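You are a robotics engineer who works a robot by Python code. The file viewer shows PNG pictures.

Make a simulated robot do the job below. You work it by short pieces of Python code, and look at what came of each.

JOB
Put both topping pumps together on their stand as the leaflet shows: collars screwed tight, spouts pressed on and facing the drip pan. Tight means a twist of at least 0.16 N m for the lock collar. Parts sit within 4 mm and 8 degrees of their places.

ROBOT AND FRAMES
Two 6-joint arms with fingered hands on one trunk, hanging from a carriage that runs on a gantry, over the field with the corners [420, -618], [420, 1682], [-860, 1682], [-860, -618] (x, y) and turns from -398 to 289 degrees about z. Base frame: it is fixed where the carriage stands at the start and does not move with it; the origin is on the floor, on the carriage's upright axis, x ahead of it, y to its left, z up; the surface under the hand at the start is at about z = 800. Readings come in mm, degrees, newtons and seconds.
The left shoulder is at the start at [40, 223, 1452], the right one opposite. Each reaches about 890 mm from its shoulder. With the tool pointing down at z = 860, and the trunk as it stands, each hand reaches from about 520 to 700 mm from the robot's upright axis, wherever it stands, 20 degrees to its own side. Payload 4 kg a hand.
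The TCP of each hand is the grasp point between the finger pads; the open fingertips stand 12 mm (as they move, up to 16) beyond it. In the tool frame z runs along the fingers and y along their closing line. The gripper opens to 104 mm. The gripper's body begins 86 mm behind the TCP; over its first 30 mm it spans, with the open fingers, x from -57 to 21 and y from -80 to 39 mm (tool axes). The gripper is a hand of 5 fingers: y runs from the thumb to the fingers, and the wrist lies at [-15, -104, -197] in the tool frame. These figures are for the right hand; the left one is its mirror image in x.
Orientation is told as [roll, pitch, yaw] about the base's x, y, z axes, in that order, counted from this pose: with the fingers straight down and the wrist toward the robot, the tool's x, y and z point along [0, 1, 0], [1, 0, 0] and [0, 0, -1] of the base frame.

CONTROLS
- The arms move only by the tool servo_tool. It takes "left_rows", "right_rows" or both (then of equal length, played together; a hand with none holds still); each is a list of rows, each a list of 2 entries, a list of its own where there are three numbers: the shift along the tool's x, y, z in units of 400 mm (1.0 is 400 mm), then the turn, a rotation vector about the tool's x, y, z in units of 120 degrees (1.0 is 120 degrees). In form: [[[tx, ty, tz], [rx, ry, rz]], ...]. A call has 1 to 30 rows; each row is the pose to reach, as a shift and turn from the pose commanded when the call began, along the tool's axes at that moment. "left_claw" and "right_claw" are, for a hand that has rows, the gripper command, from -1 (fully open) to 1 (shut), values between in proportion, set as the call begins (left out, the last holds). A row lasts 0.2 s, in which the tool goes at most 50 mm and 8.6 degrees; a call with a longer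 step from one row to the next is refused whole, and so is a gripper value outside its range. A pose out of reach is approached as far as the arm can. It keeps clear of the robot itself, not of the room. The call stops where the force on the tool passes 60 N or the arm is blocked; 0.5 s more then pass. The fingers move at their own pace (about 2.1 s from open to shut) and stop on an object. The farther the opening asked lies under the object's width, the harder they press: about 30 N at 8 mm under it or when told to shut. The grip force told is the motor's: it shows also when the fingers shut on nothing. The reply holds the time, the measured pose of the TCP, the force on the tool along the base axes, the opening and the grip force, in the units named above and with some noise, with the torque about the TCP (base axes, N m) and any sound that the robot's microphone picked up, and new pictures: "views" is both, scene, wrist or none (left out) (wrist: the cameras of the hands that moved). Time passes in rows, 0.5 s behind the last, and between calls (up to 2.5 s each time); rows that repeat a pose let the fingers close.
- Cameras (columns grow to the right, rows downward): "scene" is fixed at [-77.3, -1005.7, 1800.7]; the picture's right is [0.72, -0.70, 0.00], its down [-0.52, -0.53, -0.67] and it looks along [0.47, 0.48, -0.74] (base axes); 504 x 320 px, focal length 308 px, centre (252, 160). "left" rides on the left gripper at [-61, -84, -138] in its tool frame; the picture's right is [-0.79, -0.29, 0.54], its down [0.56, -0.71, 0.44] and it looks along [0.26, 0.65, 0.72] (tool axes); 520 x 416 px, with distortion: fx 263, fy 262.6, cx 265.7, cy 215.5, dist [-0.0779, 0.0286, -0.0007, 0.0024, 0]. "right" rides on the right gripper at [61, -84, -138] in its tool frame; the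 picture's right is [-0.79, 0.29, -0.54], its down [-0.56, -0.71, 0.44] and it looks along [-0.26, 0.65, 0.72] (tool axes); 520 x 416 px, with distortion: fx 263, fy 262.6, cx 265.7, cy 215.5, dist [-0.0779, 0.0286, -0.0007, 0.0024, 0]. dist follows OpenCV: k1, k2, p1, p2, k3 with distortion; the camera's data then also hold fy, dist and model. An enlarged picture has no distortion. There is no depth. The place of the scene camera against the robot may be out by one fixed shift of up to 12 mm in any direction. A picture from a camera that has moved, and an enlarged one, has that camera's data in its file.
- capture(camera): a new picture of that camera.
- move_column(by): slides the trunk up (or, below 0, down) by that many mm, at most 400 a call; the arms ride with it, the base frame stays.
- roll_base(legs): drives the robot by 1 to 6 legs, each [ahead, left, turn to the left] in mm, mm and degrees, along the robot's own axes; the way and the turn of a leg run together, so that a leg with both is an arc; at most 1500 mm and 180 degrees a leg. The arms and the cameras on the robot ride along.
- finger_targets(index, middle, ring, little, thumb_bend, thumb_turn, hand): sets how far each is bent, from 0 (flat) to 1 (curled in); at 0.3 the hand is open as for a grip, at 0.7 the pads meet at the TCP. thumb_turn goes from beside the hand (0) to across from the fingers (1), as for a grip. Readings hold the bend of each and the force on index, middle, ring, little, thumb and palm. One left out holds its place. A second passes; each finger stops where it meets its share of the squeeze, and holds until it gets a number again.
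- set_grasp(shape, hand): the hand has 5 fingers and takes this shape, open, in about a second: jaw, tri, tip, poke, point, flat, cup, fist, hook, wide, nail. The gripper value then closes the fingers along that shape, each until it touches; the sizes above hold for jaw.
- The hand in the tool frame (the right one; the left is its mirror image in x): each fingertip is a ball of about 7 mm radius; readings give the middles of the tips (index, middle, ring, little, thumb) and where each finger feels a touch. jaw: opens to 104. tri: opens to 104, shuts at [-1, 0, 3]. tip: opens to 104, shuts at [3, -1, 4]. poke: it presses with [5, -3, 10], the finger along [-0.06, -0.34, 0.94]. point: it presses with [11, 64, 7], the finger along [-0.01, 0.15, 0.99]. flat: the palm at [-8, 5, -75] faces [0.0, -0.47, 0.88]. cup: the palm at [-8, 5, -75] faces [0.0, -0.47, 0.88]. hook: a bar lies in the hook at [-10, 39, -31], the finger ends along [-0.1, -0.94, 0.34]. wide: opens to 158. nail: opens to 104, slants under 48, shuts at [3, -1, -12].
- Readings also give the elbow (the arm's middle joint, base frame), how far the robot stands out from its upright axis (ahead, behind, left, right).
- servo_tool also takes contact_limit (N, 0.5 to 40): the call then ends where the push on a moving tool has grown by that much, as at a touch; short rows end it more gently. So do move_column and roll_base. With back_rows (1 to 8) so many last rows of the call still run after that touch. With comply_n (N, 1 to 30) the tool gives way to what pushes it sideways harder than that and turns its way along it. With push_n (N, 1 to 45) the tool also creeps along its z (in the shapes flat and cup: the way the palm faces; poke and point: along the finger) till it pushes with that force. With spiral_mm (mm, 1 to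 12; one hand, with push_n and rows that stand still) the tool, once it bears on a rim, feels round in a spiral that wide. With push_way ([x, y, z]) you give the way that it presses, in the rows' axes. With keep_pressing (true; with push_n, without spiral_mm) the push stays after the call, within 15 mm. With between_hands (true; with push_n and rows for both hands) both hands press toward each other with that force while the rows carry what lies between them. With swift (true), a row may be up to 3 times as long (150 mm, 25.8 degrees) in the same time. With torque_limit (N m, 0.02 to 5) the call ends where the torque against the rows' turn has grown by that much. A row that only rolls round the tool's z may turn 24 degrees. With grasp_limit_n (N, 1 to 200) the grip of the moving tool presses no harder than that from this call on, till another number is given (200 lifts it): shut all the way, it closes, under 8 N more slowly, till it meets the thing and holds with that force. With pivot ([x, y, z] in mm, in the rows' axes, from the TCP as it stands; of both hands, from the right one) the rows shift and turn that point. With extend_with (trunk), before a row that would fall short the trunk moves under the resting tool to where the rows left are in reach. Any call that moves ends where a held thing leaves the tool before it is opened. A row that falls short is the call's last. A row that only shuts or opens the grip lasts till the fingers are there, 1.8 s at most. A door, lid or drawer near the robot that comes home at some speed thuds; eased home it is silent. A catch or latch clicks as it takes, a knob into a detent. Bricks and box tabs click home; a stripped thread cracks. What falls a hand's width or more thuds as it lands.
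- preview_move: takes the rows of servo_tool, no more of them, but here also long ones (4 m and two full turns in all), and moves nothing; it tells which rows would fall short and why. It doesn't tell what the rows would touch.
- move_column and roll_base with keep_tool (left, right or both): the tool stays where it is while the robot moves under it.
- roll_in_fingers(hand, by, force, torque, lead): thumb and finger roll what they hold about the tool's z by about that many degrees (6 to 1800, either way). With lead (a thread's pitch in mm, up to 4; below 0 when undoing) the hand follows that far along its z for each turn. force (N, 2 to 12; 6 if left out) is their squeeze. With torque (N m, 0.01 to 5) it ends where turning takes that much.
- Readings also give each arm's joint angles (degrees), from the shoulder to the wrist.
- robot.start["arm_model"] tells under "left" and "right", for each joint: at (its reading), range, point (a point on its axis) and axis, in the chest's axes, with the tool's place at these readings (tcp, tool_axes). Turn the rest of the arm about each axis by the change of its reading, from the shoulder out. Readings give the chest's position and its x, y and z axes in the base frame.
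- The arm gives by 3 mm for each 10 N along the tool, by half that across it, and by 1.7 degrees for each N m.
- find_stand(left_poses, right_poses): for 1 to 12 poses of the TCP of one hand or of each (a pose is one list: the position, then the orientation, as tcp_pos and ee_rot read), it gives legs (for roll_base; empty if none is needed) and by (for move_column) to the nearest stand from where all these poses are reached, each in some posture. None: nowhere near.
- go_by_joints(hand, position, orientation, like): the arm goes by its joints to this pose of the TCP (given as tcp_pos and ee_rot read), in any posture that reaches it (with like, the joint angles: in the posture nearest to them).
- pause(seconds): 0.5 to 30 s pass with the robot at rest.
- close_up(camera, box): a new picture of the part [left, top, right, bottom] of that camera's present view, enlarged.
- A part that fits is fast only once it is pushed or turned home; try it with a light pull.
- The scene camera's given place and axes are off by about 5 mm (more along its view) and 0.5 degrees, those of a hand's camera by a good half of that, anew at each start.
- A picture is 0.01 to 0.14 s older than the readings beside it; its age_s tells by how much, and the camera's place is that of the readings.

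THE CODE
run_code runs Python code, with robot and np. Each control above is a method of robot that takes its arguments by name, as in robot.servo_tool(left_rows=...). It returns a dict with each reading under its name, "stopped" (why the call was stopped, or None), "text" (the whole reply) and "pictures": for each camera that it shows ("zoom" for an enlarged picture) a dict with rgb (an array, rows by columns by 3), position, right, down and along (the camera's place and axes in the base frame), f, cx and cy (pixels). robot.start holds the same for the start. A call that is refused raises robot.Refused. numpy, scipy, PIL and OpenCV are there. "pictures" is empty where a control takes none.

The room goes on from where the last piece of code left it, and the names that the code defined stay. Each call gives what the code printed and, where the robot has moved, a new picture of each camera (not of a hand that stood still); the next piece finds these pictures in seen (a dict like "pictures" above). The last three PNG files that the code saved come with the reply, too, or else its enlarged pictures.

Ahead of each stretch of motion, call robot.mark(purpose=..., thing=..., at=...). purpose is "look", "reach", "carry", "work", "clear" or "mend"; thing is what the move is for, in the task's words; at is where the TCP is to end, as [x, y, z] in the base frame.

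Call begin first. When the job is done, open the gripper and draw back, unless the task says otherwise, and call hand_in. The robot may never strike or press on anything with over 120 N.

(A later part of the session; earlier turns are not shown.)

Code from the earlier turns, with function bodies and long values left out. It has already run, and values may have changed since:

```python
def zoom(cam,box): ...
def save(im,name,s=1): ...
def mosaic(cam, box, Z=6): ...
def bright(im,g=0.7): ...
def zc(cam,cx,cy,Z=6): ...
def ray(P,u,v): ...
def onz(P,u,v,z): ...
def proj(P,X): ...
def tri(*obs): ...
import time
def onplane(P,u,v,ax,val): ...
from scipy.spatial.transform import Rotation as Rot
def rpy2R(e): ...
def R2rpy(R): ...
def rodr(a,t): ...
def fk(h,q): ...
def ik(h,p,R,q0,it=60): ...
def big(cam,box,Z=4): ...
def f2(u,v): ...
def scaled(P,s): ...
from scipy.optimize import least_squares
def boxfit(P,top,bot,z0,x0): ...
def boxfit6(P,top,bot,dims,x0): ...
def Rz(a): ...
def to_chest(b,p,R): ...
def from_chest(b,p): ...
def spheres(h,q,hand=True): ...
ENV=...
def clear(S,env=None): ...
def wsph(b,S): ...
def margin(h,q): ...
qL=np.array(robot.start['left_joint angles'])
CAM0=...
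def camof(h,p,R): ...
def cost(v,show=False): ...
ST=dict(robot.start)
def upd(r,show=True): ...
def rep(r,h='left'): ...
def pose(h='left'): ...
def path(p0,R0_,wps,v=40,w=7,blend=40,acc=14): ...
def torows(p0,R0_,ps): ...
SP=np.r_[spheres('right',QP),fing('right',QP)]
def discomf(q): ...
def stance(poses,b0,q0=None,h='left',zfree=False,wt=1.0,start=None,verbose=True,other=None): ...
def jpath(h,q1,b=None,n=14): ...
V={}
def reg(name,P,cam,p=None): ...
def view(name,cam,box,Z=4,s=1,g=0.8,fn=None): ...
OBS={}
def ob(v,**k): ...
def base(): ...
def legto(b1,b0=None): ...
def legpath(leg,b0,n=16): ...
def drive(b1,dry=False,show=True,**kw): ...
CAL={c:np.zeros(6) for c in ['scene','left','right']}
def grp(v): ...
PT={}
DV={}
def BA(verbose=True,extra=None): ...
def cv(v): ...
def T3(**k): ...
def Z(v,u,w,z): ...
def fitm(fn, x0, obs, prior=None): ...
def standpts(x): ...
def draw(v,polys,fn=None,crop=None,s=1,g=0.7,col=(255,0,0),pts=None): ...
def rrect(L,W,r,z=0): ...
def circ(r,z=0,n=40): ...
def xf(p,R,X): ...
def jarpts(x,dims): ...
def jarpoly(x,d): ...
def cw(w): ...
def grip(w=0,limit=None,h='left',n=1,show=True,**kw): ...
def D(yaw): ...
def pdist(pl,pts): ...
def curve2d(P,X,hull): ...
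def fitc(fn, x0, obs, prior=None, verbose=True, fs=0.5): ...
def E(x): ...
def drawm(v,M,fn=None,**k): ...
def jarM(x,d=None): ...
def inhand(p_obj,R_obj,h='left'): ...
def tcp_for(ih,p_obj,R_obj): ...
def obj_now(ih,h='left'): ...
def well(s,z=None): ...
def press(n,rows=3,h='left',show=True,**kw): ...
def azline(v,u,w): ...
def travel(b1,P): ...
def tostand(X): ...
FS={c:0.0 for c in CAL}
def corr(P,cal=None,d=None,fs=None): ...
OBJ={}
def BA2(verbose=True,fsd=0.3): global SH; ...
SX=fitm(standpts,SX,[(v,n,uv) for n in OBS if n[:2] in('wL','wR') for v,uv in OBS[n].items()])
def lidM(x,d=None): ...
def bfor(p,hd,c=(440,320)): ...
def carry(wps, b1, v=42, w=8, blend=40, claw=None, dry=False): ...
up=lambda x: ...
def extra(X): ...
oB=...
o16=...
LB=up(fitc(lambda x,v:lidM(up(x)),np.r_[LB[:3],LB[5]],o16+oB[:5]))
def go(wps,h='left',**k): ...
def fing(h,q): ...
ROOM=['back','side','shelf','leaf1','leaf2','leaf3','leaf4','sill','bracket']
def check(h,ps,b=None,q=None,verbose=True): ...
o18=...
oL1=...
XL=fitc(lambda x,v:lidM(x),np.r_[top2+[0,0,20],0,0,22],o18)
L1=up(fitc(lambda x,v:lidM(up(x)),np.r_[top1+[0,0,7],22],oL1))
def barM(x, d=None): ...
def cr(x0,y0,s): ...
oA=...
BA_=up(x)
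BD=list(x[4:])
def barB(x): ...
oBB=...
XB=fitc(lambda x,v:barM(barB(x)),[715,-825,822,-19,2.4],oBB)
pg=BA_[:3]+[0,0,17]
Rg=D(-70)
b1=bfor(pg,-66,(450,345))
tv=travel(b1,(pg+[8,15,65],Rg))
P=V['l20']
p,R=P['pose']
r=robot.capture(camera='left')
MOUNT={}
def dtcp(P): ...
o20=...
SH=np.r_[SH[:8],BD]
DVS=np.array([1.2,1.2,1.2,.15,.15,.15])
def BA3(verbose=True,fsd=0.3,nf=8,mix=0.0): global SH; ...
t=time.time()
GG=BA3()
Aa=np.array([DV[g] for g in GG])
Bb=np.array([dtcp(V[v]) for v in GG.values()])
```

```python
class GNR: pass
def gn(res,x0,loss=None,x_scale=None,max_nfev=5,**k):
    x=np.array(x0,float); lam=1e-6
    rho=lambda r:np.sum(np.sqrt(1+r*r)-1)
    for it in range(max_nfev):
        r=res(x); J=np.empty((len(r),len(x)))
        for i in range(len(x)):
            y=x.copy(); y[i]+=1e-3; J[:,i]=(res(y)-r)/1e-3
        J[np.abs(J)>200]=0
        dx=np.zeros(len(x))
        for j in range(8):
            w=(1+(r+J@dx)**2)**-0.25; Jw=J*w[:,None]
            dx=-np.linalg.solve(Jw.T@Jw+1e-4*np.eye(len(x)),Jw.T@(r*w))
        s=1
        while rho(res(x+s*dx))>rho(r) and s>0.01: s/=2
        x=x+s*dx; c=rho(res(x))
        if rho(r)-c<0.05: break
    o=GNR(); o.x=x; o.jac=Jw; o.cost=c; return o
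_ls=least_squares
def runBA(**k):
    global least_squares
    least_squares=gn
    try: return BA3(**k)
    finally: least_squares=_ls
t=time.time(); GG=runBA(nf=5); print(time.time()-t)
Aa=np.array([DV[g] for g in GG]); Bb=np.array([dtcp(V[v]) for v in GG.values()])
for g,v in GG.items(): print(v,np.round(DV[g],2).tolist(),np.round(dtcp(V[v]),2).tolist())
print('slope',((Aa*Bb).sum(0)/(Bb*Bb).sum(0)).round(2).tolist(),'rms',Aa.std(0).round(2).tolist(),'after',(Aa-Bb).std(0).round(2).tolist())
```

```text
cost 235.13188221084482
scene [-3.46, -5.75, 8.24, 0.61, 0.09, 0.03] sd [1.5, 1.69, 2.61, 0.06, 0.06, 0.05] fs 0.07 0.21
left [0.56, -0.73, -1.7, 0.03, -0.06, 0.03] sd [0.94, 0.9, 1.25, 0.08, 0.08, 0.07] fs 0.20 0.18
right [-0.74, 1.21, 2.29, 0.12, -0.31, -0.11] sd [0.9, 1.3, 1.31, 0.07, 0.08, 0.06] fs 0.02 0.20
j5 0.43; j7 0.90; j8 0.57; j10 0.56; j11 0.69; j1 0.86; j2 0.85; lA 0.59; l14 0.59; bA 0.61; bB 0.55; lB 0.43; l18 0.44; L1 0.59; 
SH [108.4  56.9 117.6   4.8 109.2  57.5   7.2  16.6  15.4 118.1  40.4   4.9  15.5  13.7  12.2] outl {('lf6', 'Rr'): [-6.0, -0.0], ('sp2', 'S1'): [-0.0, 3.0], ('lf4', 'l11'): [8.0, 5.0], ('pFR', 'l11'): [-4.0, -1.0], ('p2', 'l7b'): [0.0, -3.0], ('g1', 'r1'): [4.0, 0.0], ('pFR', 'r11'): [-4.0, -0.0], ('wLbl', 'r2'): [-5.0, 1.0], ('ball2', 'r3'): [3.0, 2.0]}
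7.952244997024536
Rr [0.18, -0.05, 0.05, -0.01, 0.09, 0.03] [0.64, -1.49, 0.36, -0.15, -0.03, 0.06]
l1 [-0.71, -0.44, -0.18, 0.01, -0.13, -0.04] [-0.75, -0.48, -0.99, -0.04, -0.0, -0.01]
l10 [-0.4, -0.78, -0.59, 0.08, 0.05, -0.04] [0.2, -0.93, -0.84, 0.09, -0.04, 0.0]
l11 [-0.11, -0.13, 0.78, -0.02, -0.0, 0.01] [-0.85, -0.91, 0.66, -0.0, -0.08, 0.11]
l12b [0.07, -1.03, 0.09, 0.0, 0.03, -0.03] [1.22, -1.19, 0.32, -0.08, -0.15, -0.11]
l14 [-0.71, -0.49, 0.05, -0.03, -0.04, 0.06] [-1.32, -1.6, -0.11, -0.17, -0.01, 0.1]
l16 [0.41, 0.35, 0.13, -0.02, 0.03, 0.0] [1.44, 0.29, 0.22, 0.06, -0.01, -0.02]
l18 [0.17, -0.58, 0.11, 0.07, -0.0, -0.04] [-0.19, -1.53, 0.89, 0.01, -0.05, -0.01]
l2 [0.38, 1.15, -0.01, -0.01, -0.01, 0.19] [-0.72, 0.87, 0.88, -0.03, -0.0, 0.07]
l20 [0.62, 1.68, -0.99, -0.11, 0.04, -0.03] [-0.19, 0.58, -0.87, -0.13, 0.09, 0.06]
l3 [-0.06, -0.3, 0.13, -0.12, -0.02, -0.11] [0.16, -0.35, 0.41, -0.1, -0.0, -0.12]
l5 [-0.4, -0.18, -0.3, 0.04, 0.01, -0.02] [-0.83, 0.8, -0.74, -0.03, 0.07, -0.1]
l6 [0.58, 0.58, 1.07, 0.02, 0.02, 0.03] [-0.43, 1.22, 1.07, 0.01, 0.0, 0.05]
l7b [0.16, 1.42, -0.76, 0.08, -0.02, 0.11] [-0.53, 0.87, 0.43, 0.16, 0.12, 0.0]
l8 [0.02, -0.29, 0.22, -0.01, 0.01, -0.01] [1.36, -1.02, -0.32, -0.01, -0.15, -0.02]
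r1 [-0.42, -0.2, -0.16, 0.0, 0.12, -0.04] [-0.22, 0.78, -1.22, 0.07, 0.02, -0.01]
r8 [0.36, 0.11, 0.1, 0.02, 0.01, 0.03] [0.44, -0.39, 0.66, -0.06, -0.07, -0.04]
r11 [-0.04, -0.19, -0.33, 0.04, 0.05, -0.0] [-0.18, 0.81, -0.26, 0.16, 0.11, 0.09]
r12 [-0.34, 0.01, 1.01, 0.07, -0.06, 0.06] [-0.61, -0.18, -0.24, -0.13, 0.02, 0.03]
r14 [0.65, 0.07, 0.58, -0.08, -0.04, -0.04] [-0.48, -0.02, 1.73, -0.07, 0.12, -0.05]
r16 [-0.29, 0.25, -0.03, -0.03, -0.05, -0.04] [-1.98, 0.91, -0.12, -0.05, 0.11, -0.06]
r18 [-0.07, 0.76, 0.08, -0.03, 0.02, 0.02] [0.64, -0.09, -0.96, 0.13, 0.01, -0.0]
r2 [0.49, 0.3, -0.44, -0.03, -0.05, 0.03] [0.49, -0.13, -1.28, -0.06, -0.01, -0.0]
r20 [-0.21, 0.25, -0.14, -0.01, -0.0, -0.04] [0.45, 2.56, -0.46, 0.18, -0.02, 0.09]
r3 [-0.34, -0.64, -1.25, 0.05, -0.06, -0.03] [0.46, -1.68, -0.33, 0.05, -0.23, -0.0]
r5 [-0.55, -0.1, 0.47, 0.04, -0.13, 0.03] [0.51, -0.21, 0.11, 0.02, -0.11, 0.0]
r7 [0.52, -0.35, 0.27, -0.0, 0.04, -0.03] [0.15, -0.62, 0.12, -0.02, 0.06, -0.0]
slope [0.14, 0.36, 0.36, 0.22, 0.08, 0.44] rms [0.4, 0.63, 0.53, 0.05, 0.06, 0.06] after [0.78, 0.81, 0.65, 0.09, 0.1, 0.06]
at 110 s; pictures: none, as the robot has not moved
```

```python
DVS=np.array([.7,.7,.7,.08,.08,.08])
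GG=runBA(nf=4,mix=0.5,verbose=False)
JD=list(SH[:4]); LD=list(SH[4:8]); BD=list(SH[8:15])
SX=fitm(standpts,SX,[(v,n,uv) for n in OBS if n[:2] in('wL','wR') for v,uv in OBS[n].items()][::6])
def cv(v):
    P=V[v]
    if '_M' not in P: corr(P)
    if P['cam']=='scene': return corr(P)
    return corr(P,None,DV.get(grp(v),0.5*dtcp(P)))
def loc(objs,verbose=True):
    # objs: name -> dict(fn,x,obs,sd(optional prior sd about x))
    vs=sorted({o[0] for k in objs for o in objs[k]['obs']})
    for v in vs: cv(v)
    G={v:grp(v) for v in vs}; D0={G[v]:0.5*dtcp(V[v]) if G[v]!='scene' else np.zeros(6) for v in vs}; gs=sorted(D0)
    SD={g:(np.array([.5,.5,.5,.002,.002,.002]) if g=='scene' else DVS) for g in gs}
    for g in gs:
        if g in GG: D0[g]=DV[g]; SD[g]=DVS*0.5
    lm={v:[(PT[n],OBS[n][v]) for n in OBS if v in OBS[n] and n in PT] for v in vs}
    ks=list(objs); offs=np.cumsum([6*len(gs)]+[len(objs[k]['x']) for k in ks])
    def res(x,det=False):
        dv={g:x[6*i:6*i+6] for i,g in enumerate(gs)}; C={v:corr(V[v],None,dv[G[v]]) for v in vs}; out=[(dv[g]-D0[g])/SD[g] for g in gs]
        for v in vs:
            for X,uv in lm[v]:
                k=np.linalg.norm(X-C[v]['position'])/C[v]['f']; out.append((proj(C[v],X)-uv)*k/np.hypot(0.4,1.5*k))
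        for i,k in enumerate(ks):
            o=objs[k]; xx=x[offs[i]:offs[i+1]]; M=o['fn'](xx)
            for v,n,pts in o['obs']:
                Xm=np.atleast_2d(M[n]); kk=np.linalg.norm(Xm.mean(0)-C[v]['position'])/C[v]['f']
                e=((proj(C[v],Xm[0])-np.array(pts)).ravel() if n[0]=='P' else pdist(curve2d(C[v],Xm,n[0]=='H'),np.array(pts,float)))*kk
                out.append(e/np.hypot(0.25,1.5*kk))
                if det and np.abs(e).max()>1.0: print('   big res',k,v,n,e)
            if 'sd' in o: out.append((xx-o['x'])/np.array(o['sd'],float))
        return np.concatenate(out)
    r=gn(res,np.concatenate([D0[g] for g in gs]+[np.array(objs[k]['x'],float) for k in ks]),max_nfev=10)
    sd=np.sqrt(np.abs(np.diag(np.linalg.pinv(r.jac.T@r.jac))))
    for i,g in enumerate(gs):
        if g!='scene' and g not in GG: DV[g]=r.x[6*i:6*i+6]
    out={k:r.x[offs[i]:offs[i+1]] for i,k in enumerate(ks)}
    if verbose:
        res(r.x,True)
        for i,k in enumerate(ks): print(k,np.round(out[k],2).tolist(),'sd',np.round(sd[offs[i]:offs[i+1]],2).tolist())
    return out
def tpose(v):
    # the tool's pose that goes with the fitted camera of view v
    P=V[v]; Q=corr(P,{P['cam']:np.zeros(6)},DV.get(grp(v),0.5*dtcp(P))); t,M=MOUNT[P['cam']]
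    R=np.array([Q['right'],Q['down'],Q['along']]).T@M.T; return Q['position']-R@t,R
print(OBJ['bA']['x'],tpose('l20')[0],pose()[0]); BA_=up(OBJ['bA']['x']); L1=up(OBJ['L1']['x']); print(L1,OBJ['j2']['x'])
def rel(wps,v,**k):
    # waypoints in the frame of the fitted view v, taken at the present pose
    pt,Rt=tpose(v); p,R=pose(); return go([(np.array(a)+p-pt,b@Rt.T@R) for a,b in wps],**k)
def rel(wps,vw,**k):
    pt,Rt=tpose(vw); p,R=pose(); return go([(np.array(a)+p-pt,b@Rt.T@R) for a,b in wps],**k)
pg=BA_[:3]+[0,0,17]
rel([(pg+[0,0,12],Rg),(pg,Rg)],'l20',v=8,acc=6,blend=5,contact_limit=2)
r=grip(0,22,n=6); print(r['left_fingertips'])
```

```text
fit [505.7, 65.1, 22.57, 119.3, 67.3, 92.02, 864.72] res mm [-0.3, 0.2, -0.1, 0.2, -0.2, 0.2, 1.2, -0.9, -0.4, 0.9, -0.2, 0.5, 0.8, -0.1, 0.5, -1.1, 0.4, -0.3, -0.5, 0.0, -0.4, -0.2, -0.5, -0.6, -0.2, -0.4, -0.2, 0.3, -0.9, 0.2, -0.2, 0.5]
[ 286.9 -412.7  931.3   17.7] [ 286.9 -413.   972.6] [ 287.2 -413.6  973.3]
[489.5 106.4 939.9   0.    0.   22.2] [523.5  22.9 813.6  21.6]
t 111.3 stop: None
  left [285.7, -413.2, 948.2] [0.1, -0.4, -70.0] F [0.5, 0.3, 1.3] T [0.01, -0.05, 0.01] w 52.4 g 0.1 ff [0.0, 0.1, 0.1, 0.0, 0.0, 0.0]
  | left joints allow a turn about the tool's z of: [110.0, -140.0]
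   err [-1.4  0.1 -0.8] ang 0.45
t 113.8 stop: None
  left [285.5, -413.1, 948.0] [0.1, -0.4, -70.0] F [0.1, 0.5, -0.5] T [0.0, 0.02, 0.04] w 21.1 g 22.0 ff [10.8, 10.7, 0.0, 0.1, 20.3, 0.0]
  | left_touch: [[-6.0, 13.7, 3.3], [7.0, 14.3, 4.4], -, -, [1.2, -14.9, 3.0]]
  | left joints allow a turn about the tool's z of: [110.0, -140.0]
[[-6.8, 18.1, 3.7], [10.1, 17.2, 3.7], [27.2, -4.3, -65.0], [43.2, -8.0, -68.9], [1.0, -20.3, 3.1]]
at 114 s; pictures: scene, left
```

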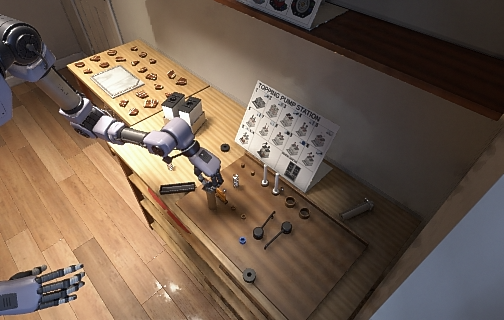

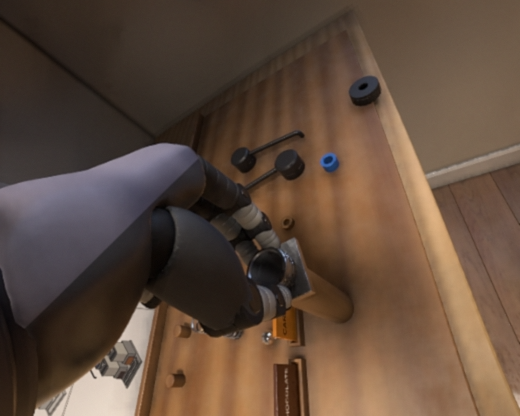

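```python
IH=inhand(BA_[:3],E(BA_[3:]))
L2=np.r_[523.3,23.1,939.7,0,0,21.7]
tg=tcp_for(IH,L2[:3]+[0,0,118+12],Rz(L2[5])); print(tg[0],R2rpy(tg[1]))
bS=bfor(tg[0],-62,(470,345)); print(bS); check('left',[tg,(tg[0]-[0,0,130],tg[1])],b=bS,q=qL)
robot.mark(purpose='carry',thing='first barrel',at=[float(a) for a in tg[0]-[0,0,130]])
p,R=pose()
tv=travel(bS,(tg[0]+[-8,-15,14],tg[1])); print(tv[0],R2rpy(tv[1]))
carry([(p+[0,0,90],R),tv],bS)
go([tg],v=15)
view('l21','left',[220,200,440,400],4)
view('r21','right',[80,100,200,260],6,1.3)
view('s21','scene',[150,45,234,125],6,2,1.0)
```

```text
[ 522.    22.6 1086.4] [  0.1  -0.4 -66. ]
[  -3.3  275.6  -62.  1453. ]
check left n 2 ikerr 0.2 margin 22 dq 32 j2min 16 clear (55.0, 'jars', 18) q [ -3.1  16.1   0.  104.9  16.2 -63.8   0.1]
[ 284.2 -443.9 1100.4] [  0.1  -0.4 -70.2]
   err [ 2.6  1.1 -0.1] ang 0.10
leg [-281.6  368.8    4.2] {'left': (56.0, 'shelf', 13), 'right': (255.0, 'table', 25)} ymin -139 tcp max x 516 end [ 516.4    8.8 1100.3]
t 118.3 stop: None
  left [514.4, 1.9, 1101.3] [0.1, -0.4, -66.6] F [-0.4, -0.2, -1.5] T [0.01, 0.0, 0.0] w 20.6 g 21.4 ff [11.9, 11.0, 0.1, 0.0, 21.1, 0.0]
  | left_touch: [[-5.4, 14.4, 3.8], [7.0, 13.9, 3.7], -, -, [1.5, -14.6, 2.7]]
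t 119.3 stop: None
  left [520.4, 22.8, 1087.6] [0.1, -0.4, -66.1] F [0.3, -0.8, -1.1] T [-0.02, 0.01, 0.0] w 20.7 g 21.8 ff [11.8, 11.0, 0.1, 0.0, 21.2, 0.0]
  | left_touch: [[-5.5, 13.7, 4.9], [7.8, 14.5, 4.4], -, -, [1.5, -15.2, 2.7]]
  | left joints allow a turn about the tool's z of: [90.0, -100.0]
   err [-1.6  0.2  1.2] ang 0.10
at 119 s; pictures: scene, right, left, l21.png, r21.png, s21.png
```

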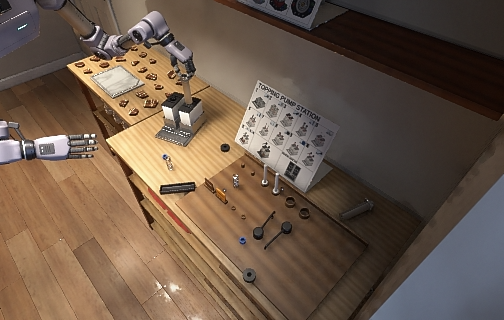

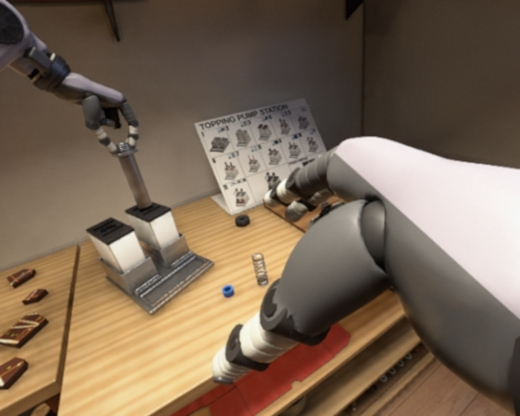

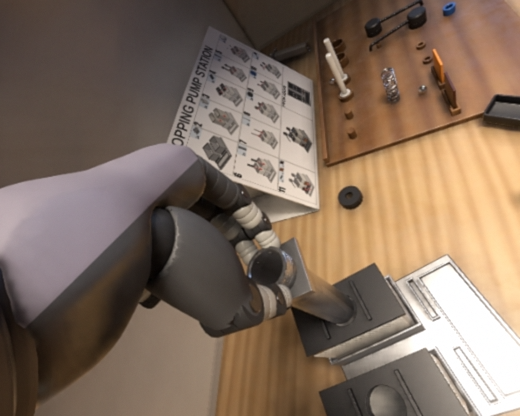

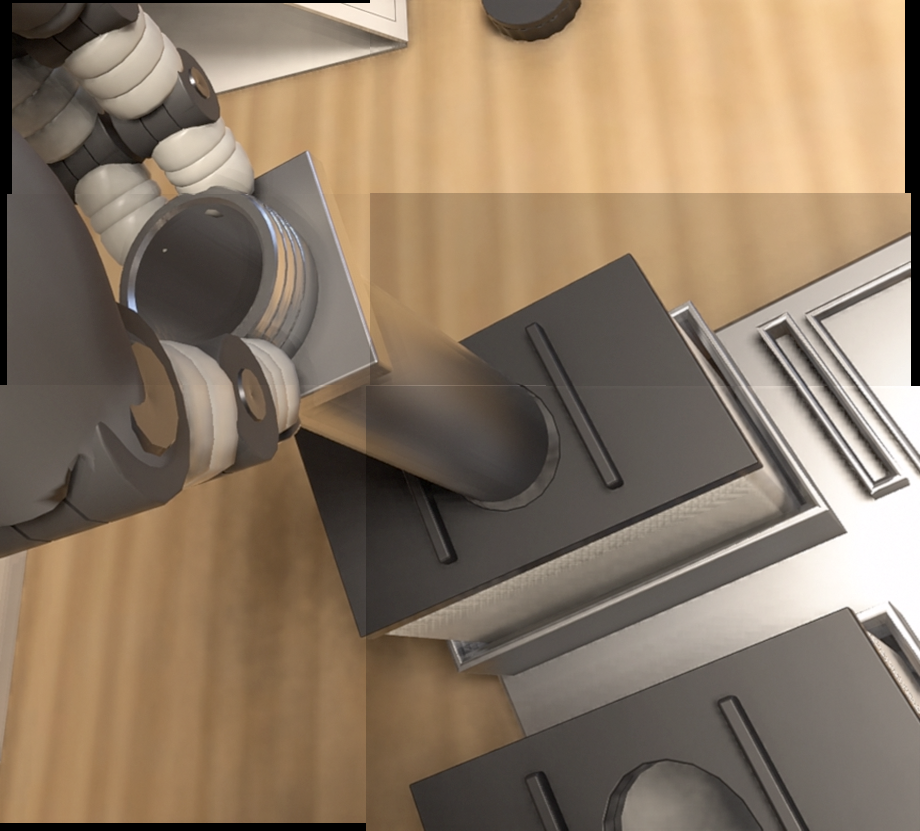

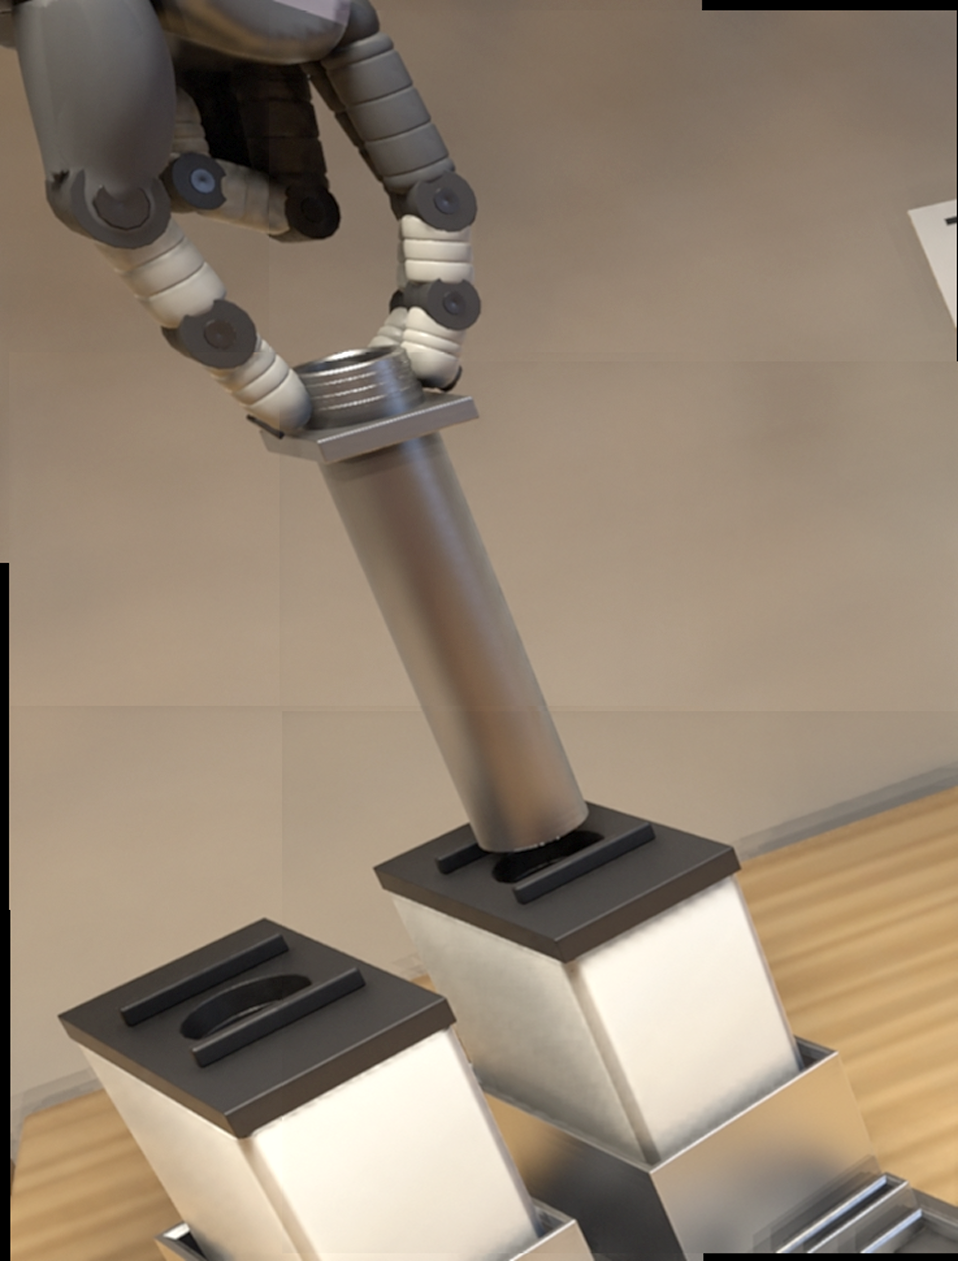

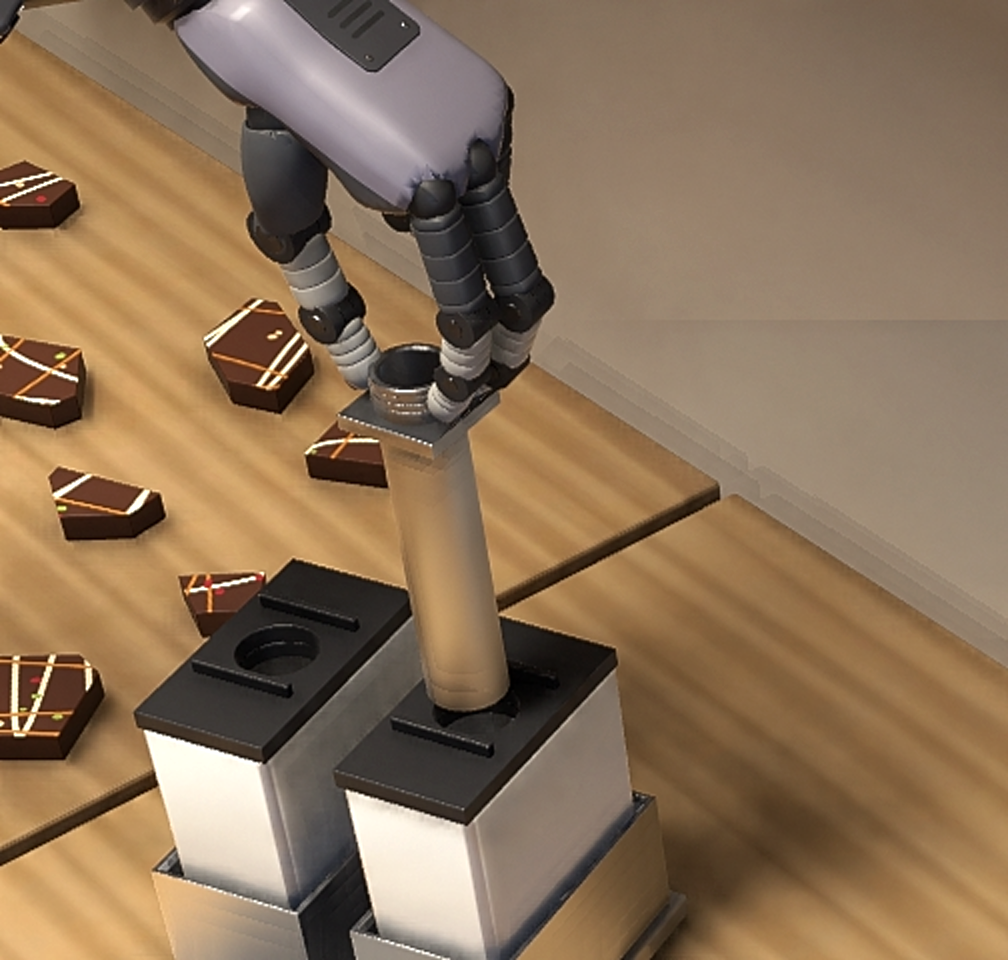

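```python
ob('l21',wRfr=(690,302),wRfl=(827,508),wRbl=(462,672),wLfr=(890,601))
ob('r21',wRfl=(650,1174),wRfr=(837,1053),wLfr=(574,1220),wLbl=(156,1239))
ob('s21',wLfl=(153,870),wLfr=(299,912),wRfl=(350,932),wRbr=(656,797))
ob_b=[('l21','Pmm',(308,151)),('l21','Pmp',(378,364)),('l21','Ht',[(400,297),(500,370),(540,410),(547,440),(520,490),(490,501),(400,470),(330,440)]),('l21','Hn',[(215,186),(122,280),(150,210),(318,280)]),
('r21','Pmp',(317,441)),('r21','Pmm',(471,396)),('r21','Pbmm',(479,416)),('r21','Ht',[(325,478),(400,660),(478,843),(510,852),(560,838),(587,815),(520,640),(447,450)]),
('s21','Pmp',(338,417)),('s21','Pmm',(432,446)),('s21','Ppm',(498,392)),('s21','Ht',[(392,490),(428,690),(470,710),(509,685),(478,480)])]
oL2=[('l21','Pmm',(630,253)),('l21','Pmp',(758,463)),('l21','Ppp',(361,636)),('l21','hole',[(560,440),(500,510),(540,492)]),('r21','Ppp',(373,869)),('r21','Pmp',(555,942)),('r21','Pmm',(734,847)),('r21','Pbmp',(564,963)),('s21','Pmp',(333,772)),('s21','Pmm',(465,808)),('s21','Ppm',(616,648))]
oL1b=[('l21','Pmm',(850,607)),('l21','Ppm',(410,785)),('r21','Ppp',(58,1017)),('r21','Ppm',(265,918)),('r21','Pmp',(226,1116)),('r21','Pmm',(445,998))]
p,R=obj_now(IH)
o=loc(dict(b=dict(fn=barM,x=np.r_[p,Rot.from_matrix(R).as_euler('xyz',degrees=True)],obs=ob_b),L2=dict(fn=lambda x:lidM(up(x)),x=np.r_[L2[:3],L2[5]],obs=oL2),L1=dict(fn=lambda x:lidM(up(x)),x=np.r_[L1[:3],L1[5]],obs=oL1b,sd=[.4,.4,.4,.3])))
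print(barM(o['b'])['Pbot'],tpose('l21')[0],pose()[0])
```

```text
b [521.64, 22.18, 1069.25, 0.55, -0.19, 17.66] sd [0.39, 0.28, 0.33, 0.15, 0.16, 0.49]
L2 [523.09, 22.91, 939.68, 21.43] sd [0.31, 0.23, 0.36, 0.18]
L1 [489.4, 106.54, 939.85, 22.21] sd [0.28, 0.21, 0.28, 0.14]
[[521.7  23.4 951.1]] [ 521.    22.3 1086.5] [ 520.4   22.8 1087.6]
at 119 s; pictures: none, as the robot has not moved
```

```python
L2=up(o['L2']); L1=up(o['L1'])
def inh(vw,x):
    p,R=tpose(vw); return R.T@(np.array(x[:3])-p),R.T@E(x[3:6])
IH=inh('l21',o['b'])
w=[tcp_for(IH,L2[:3]+[0,0,dz],Rz(L2[5])) for dz in (123,-3)]
r=rel(w,'l21',v=9,w=2,blend=2,acc=4,contact_limit=4)
print(obj_now(IH)[0])
view('l22','left',[220,200,400,380],4)
view('r22','right',[110,180,190,245],6,2)
```

```text
t 125.6 stop: stopped in row 18 (left hand): the force on the tool changed by as much as was asked; the commanded pose now lies on the row's line, as far along as the tool got
  left [523.3, 23.5, 958.2] [-0.3, -0.8, -62.1] F [-0.2, 0.5, -0.1] T [-0.02, 0.01, 0.0] w 20.7 g 21.9 ff [12.2, 10.8, 0.0, 0.1, 20.9, 0.1]
  | left_touch: [[-6.3, 13.7, 3.8], [7.3, 14.1, 4.5], -, -, [-0.2, -15.9, 2.1]]
  | left joints allow a turn about the tool's z of: [110.0, -130.0]
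  | stopped in row 18 (left hand): the force on the tool changed by as much as was asked; the commanded pose now lies on the row's line, as far along as the tool got
   err [ 1.5 -0.2  3.2] ang 0.30
[523.9  23.2 941. ]
at 126 s; pictures: scene, left, l22.png, r22.png
```

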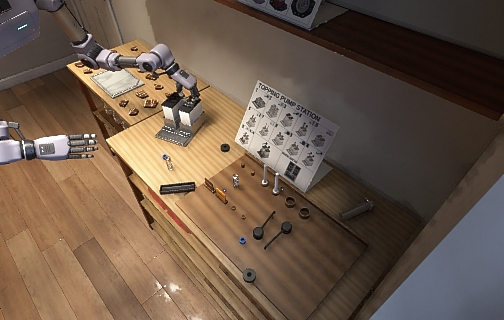

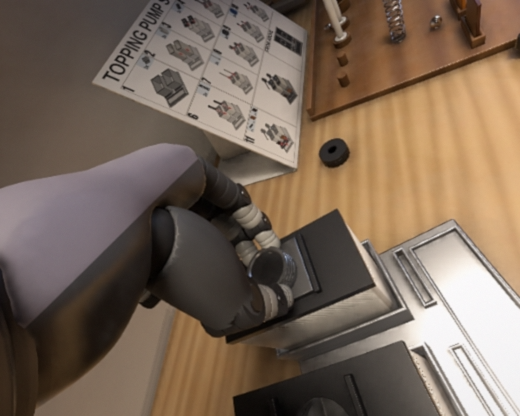

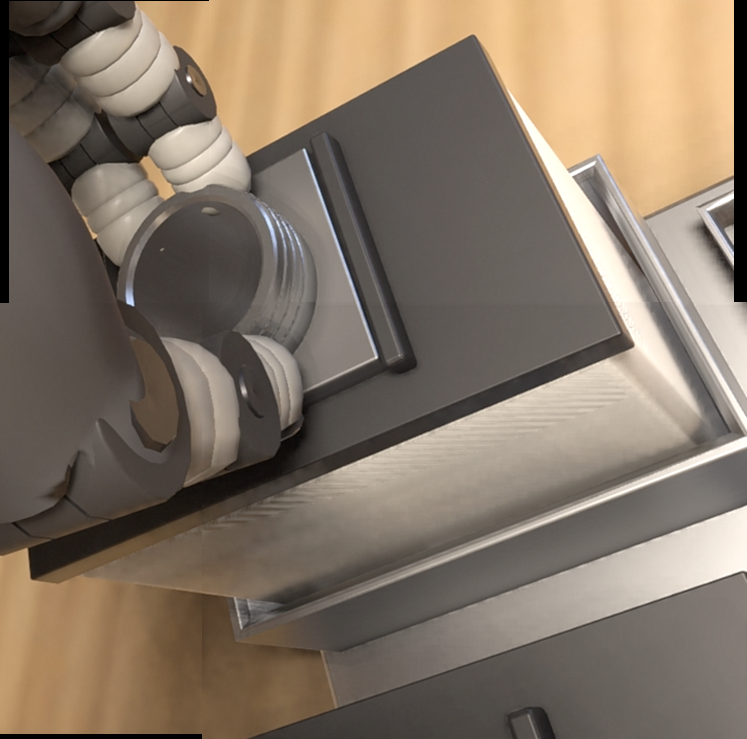

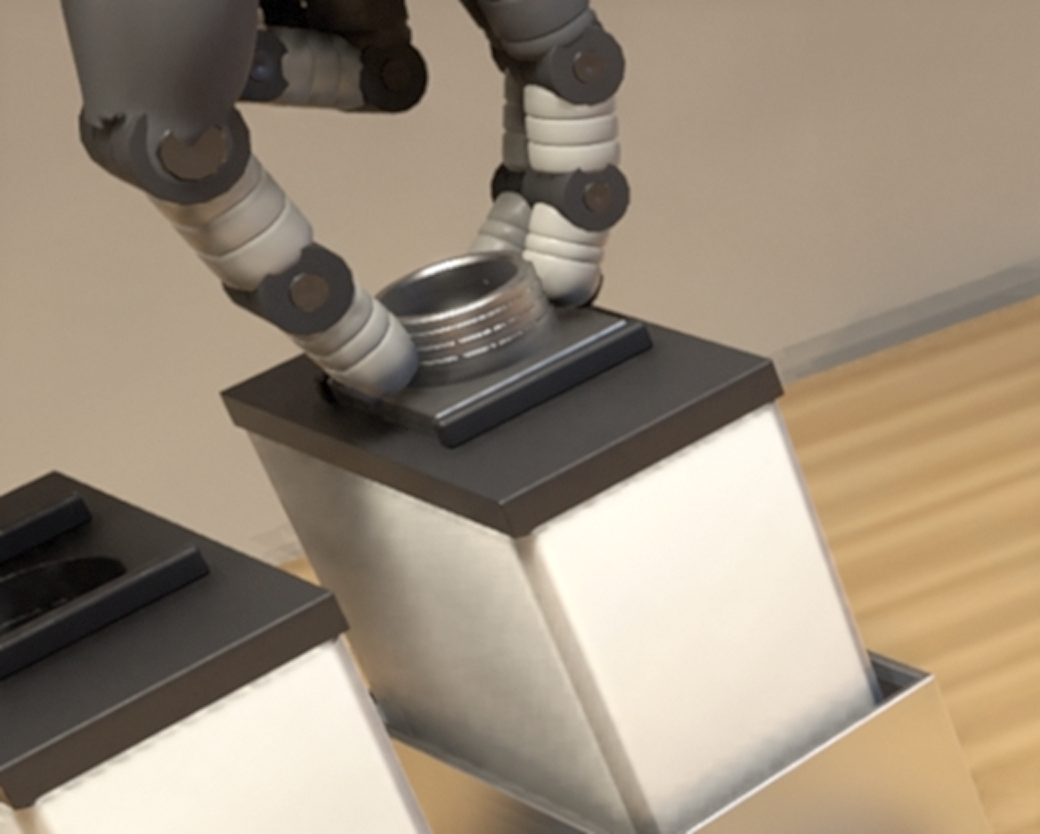

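```python
XB=OBJ['bB']['x']; pB,RB=barB(XB); print(XB)
def Rax(ax,a): return Rot.from_rotvec(np.radians(a)*np.array(ax,float)/np.linalg.norm(ax)).as_matrix()
def graspB(beta,rho,d=19):
    z=RB[:,2]; R=D(XB[3]+90); R=Rax(R[:,1],0)@R
    R=Rax(RB[:,1],beta-XB[4])@R   # lean toward the flange end
    R=Rax(z,-rho)@R               # lean away from the side wall
    c=pB-z*d
    return c-R[:,2]*2.5,R
for beta,rho in [(0,0),(10,8)]:
    pg,Rg=graspB(beta,rho); print('grasp',pg,R2rpy(Rg),'z',Rg[:,2],'x',Rg[:,0])
    ih=(Rg.T@(pB-pg),Rg.T@RB)
    pre=(pg+[-20,0,120],Rg)
    b1=stance([pre,(pg,Rg)],base(),start=[150,-560,-60,1453],q0=np.array([20,5,0,60,-35,-80,110.]))
    for k in range(4):
        t=tcp_for(ih,L1[:3]+[0,0,130],Rz(L1[5]+90*k)); print('  ',k,t[0],'z',t[1][:,2],'y',t[1][:,1])
```

```text
[ 711.3 -822.4  820.7  -19.1    2.2]
grasp [ 693.2 -816.1  822.5] [-2.2  0.  70.9] z [ 0. -0. -1.] x [-0.9  0.3 -0. ]
   q [  19.6    3.7    0.    70.3  -25.7 -113.9  129.7] e 0.1 (28.0, 'side', 12) chest [ 431.1  396.7 -509.6] [ -2.2   0.  136.5]
   q [ 29.1   4.4   0.   32.3 -23.4 -87.5 140.8] e 0.0 (37.0, 'side', 12) chest [ 439.3  414.9 -629.6] [ -2.2   0.  136.5]
base [ 133.9 -587.4  -65.6 1452.1] other (29.0, 'side', 23) cost 294
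   0 [ 487.1  105.6 1050.8] z [0.9 0.4 0. ] y [-0.4  0.9 -0. ]
   1 [ 490.3  104.2 1050.8] z [-0.4  0.9  0. ] y [-0.9 -0.4 -0. ]
   2 [ 491.7  107.5 1050.8] z [-0.9 -0.4  0. ] y [ 0.4 -0.9 -0. ]
   3 [ 488.5  108.9 1050.8] z [ 0.4 -0.9  0. ] y [ 0.9  0.4 -0. ]
grasp [ 693.8 -816.   822.4] [ 7.8  8.  70.6] z [-0.2 -0.1 -1. ] x [-0.9  0.3  0.1]
   q [  22.5    4.5    0.    70.3  -14.8 -115.   123.7] e 8.3 (38.0, 'side', 12) chest [ 445.8  366.6 -509.7] [  7.8   8.  133.3]
   q [ 32.5   5.    0.   30.9 -13.6 -87.8 130.1] e 0.0 (43.0, 'side', 12) chest [ 455.   384.4 -629.7] [  7.8   8.  133.3]
base [ 143.3 -588.4  -62.7 1452.1] other (29.0, 'side', 23) cost 365
   0 [ 487.   105.9 1051.3] z [ 1.   0.2 -0.2] y [-0.2  1.  -0. ]
   1 [ 490.   104.2 1051.3] z [-0.2  1.  -0.2] y [-1.  -0.2 -0. ]
   2 [ 491.8  107.1 1051.3] z [-1.  -0.2 -0.2] y [ 0.2 -1.  -0. ]
   3 [ 488.8  108.9 1051.3] z [ 0.2 -1.  -0.2] y [ 1.   0.2 -0. ]
at 126 s; pictures: none, as the robot has not moved
```

```python
ENV['bracket2']=([640,-1017,1230],[900,-880,1400]); ROOM.append('bracket2')
print(T3(r20=(0,0),r18=(0,0)) if False else '')
zB=RB[:,2]; pin=pB+zB*(BD[3]+7.8)
Rg=Rax(RB[:,1],-8)@D(XB[3]-90); print(R2rpy(Rg),Rg[:,2])
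TIP=np.array([-3,-1,3.5])
pg=pin-Rg@TIP; print(pg)
foot=pB-zB*BD[1]; u=np.array([zB[0],zB[1],0]); u/=np.linalg.norm(u); piv=foot-[0,0,15.4]
arc=[]
for th in [12,25,40,55,70,82]:
    Q=Rax(np.cross(u,[0,0,1]),th); Rh=Rax(RB[:,1],-8+th*0.1)@D(XB[3]-90+th*0.0)
    arc.append((piv+Q@(pin-piv)-Rh@TIP,Rh))
print(np.array([a for a,_ in arc]))
pre=(np.array([565,-770,1005.]),D(-80))
for hd,c in [(-65,(520,400)),(-70,(510,420)),(-60,(540,380))]:
    b1=bfor(pg,hd,c); print(b1,clear(wsph(b1,SP)))
    ps=path(*pre,[(pg+[-10,0,70],Rg),(pg,Rg)]+arc+[(np.array([560,-760,1100.]),D(-85))])
    check('left',ps,b=b1,q=qL)
```

```text
[   8.     0.  -109.1] [ 0.1 -0.  -1. ]
[ 725.2 -828.3  825.1]
[[ 718.6 -826.   851.8]
 [ 705.7 -821.5  878.3]
 [ 684.2 -814.1  904.1]
 [ 657.1 -804.7  923.2]
 [ 626.2 -794.   934.1]
 [ 600.3 -785.1  936.5]]
[ 142.9 -526.   -65.  1453. ] (71.0, 'sill', 20)
check left n 19 ikerr 0.1 margin 5 dq 36 j2min 13 clear (16.0, 'back', 13) q [ -8.4  21.5   0.  139.5  26.8 -90.2   0.3]
[ 156.1 -492.7  -70.  1453. ] (94.0, 'sill', 20)
check left n 19 ikerr 0.1 margin 5 dq 36 j2min 13 clear (16.0, 'back', 13) q [ -8.9  21.4   0.  139.4  23.6 -89.8   4.2]
[ 126.1 -550.6  -60.  1453. ] (61.0, 'sill', 20)
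check left n 19 ikerr 0.2 margin 6 dq 33 j2min 12 clear (16.0, 'back', 13) q [ -5.6  20.4   0.  137.6  29.8 -91.7  -4.5]
at 126 s; pictures: none, as the robot has not moved
```

```python
ENV.pop('barA'); ENV['jars']=([425,-25,800],[585,155,960])
b1=bfor(pg,-63,(535,395)); print(b1)
p,R=pose()
robot.mark(purpose='clear',thing='first barrel',at=[float(p[0]),float(p[1]),1000])
grip(46,n=2,show=False)
robot.mark(purpose='reach',thing='second barrel',at=[float(a) for a in pg])
pre=(np.array([570,-775,1005.]),D(-80))
tv=travel(b1,pre); print(tv[0],R2rpy(tv[1]))
carry([(p+[0,0,35],R),tv],b1,blend=15)
r=upd(robot.set_grasp(shape='tip',hand='left')); print(r['left_fingertips'],r['left_bend'])
go([(pg+[-25,8,100],Rg),(pg+[0,0,48],Rg)],v=36,claw=cw(56))
print(ST['left_fingertips'])
view('l23','left',[200,190,440,400],4,g=0.6)
view('r23','right',[60,130,220,300],6,g=0.6)
drawm('l23',barM(barB(XB)),'a.png'); None
```

```text
[ 130.4 -530.9  -63.  1453. ]
[ 439.8   32.6 1005. ] [  0.    0.  -79.4]
   err [ 0.6 -2.5 -0.9] ang 0.32
leg [ 774.5 -250.4   -0.6] {'left': (32.0, 'jars', 19), 'right': (69.0, 'sill', 28)} ymin -531 tcp max x 570 end [ 570.4 -777.4 1004.1]
t 133.2 stop: None
  left [549.6, -771.4, 1002.9] [0.0, -0.2, -80.8] F [-0.8, 0.0, -0.2] T [0.01, -0.02, 0.0] w 46.4 g 0.0 ff [0.1, 0.0, 0.1, 0.0, 0.0, 0.0]
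t 134.1 stop: None
  left [549.7, -770.8, 1004.0] [0.0, -0.2, -80.8] F [0.5, -0.2, 1.0] T [0.02, -0.03, -0.04] w 102.0 g 0.1 ff [0.0, 0.0, 0.0, 0.0, 0.0, 0.0]
[[-9.6, 53.3, 5.0], [10.5, -4.3, -44.5], [26.2, -7.1, -55.9], [42.6, -9.9, -61.4], [0.1, -58.9, 2.2]] [0.33, 0.91, 0.95, 0.97, 0.3, 0.98]
t 136.4 stop: None
  left [725.5, -827.7, 871.3] [7.9, 0.3, -109.0] F [-0.1, 0.9, 0.5] T [-0.03, -0.02, 0.02] w 55.3 g 0.0 ff [0.0, 0.1, 0.0, 0.0, 0.0, 0.0]
  | left joints allow a turn about the tool's z of: [30.0, -160.0]
   err [ 0.3  0.6 -1.8] ang 0.33
[[-9.0, 33.9, 3.7], [9.8, -4.6, -46.8], [25.2, -7.1, -55.4], [42.6, -9.9, -61.4], [0.7, -35.8, 3.4]]
at 136 s; pictures: scene, right, left, l23.png, r23.png, a.png
```

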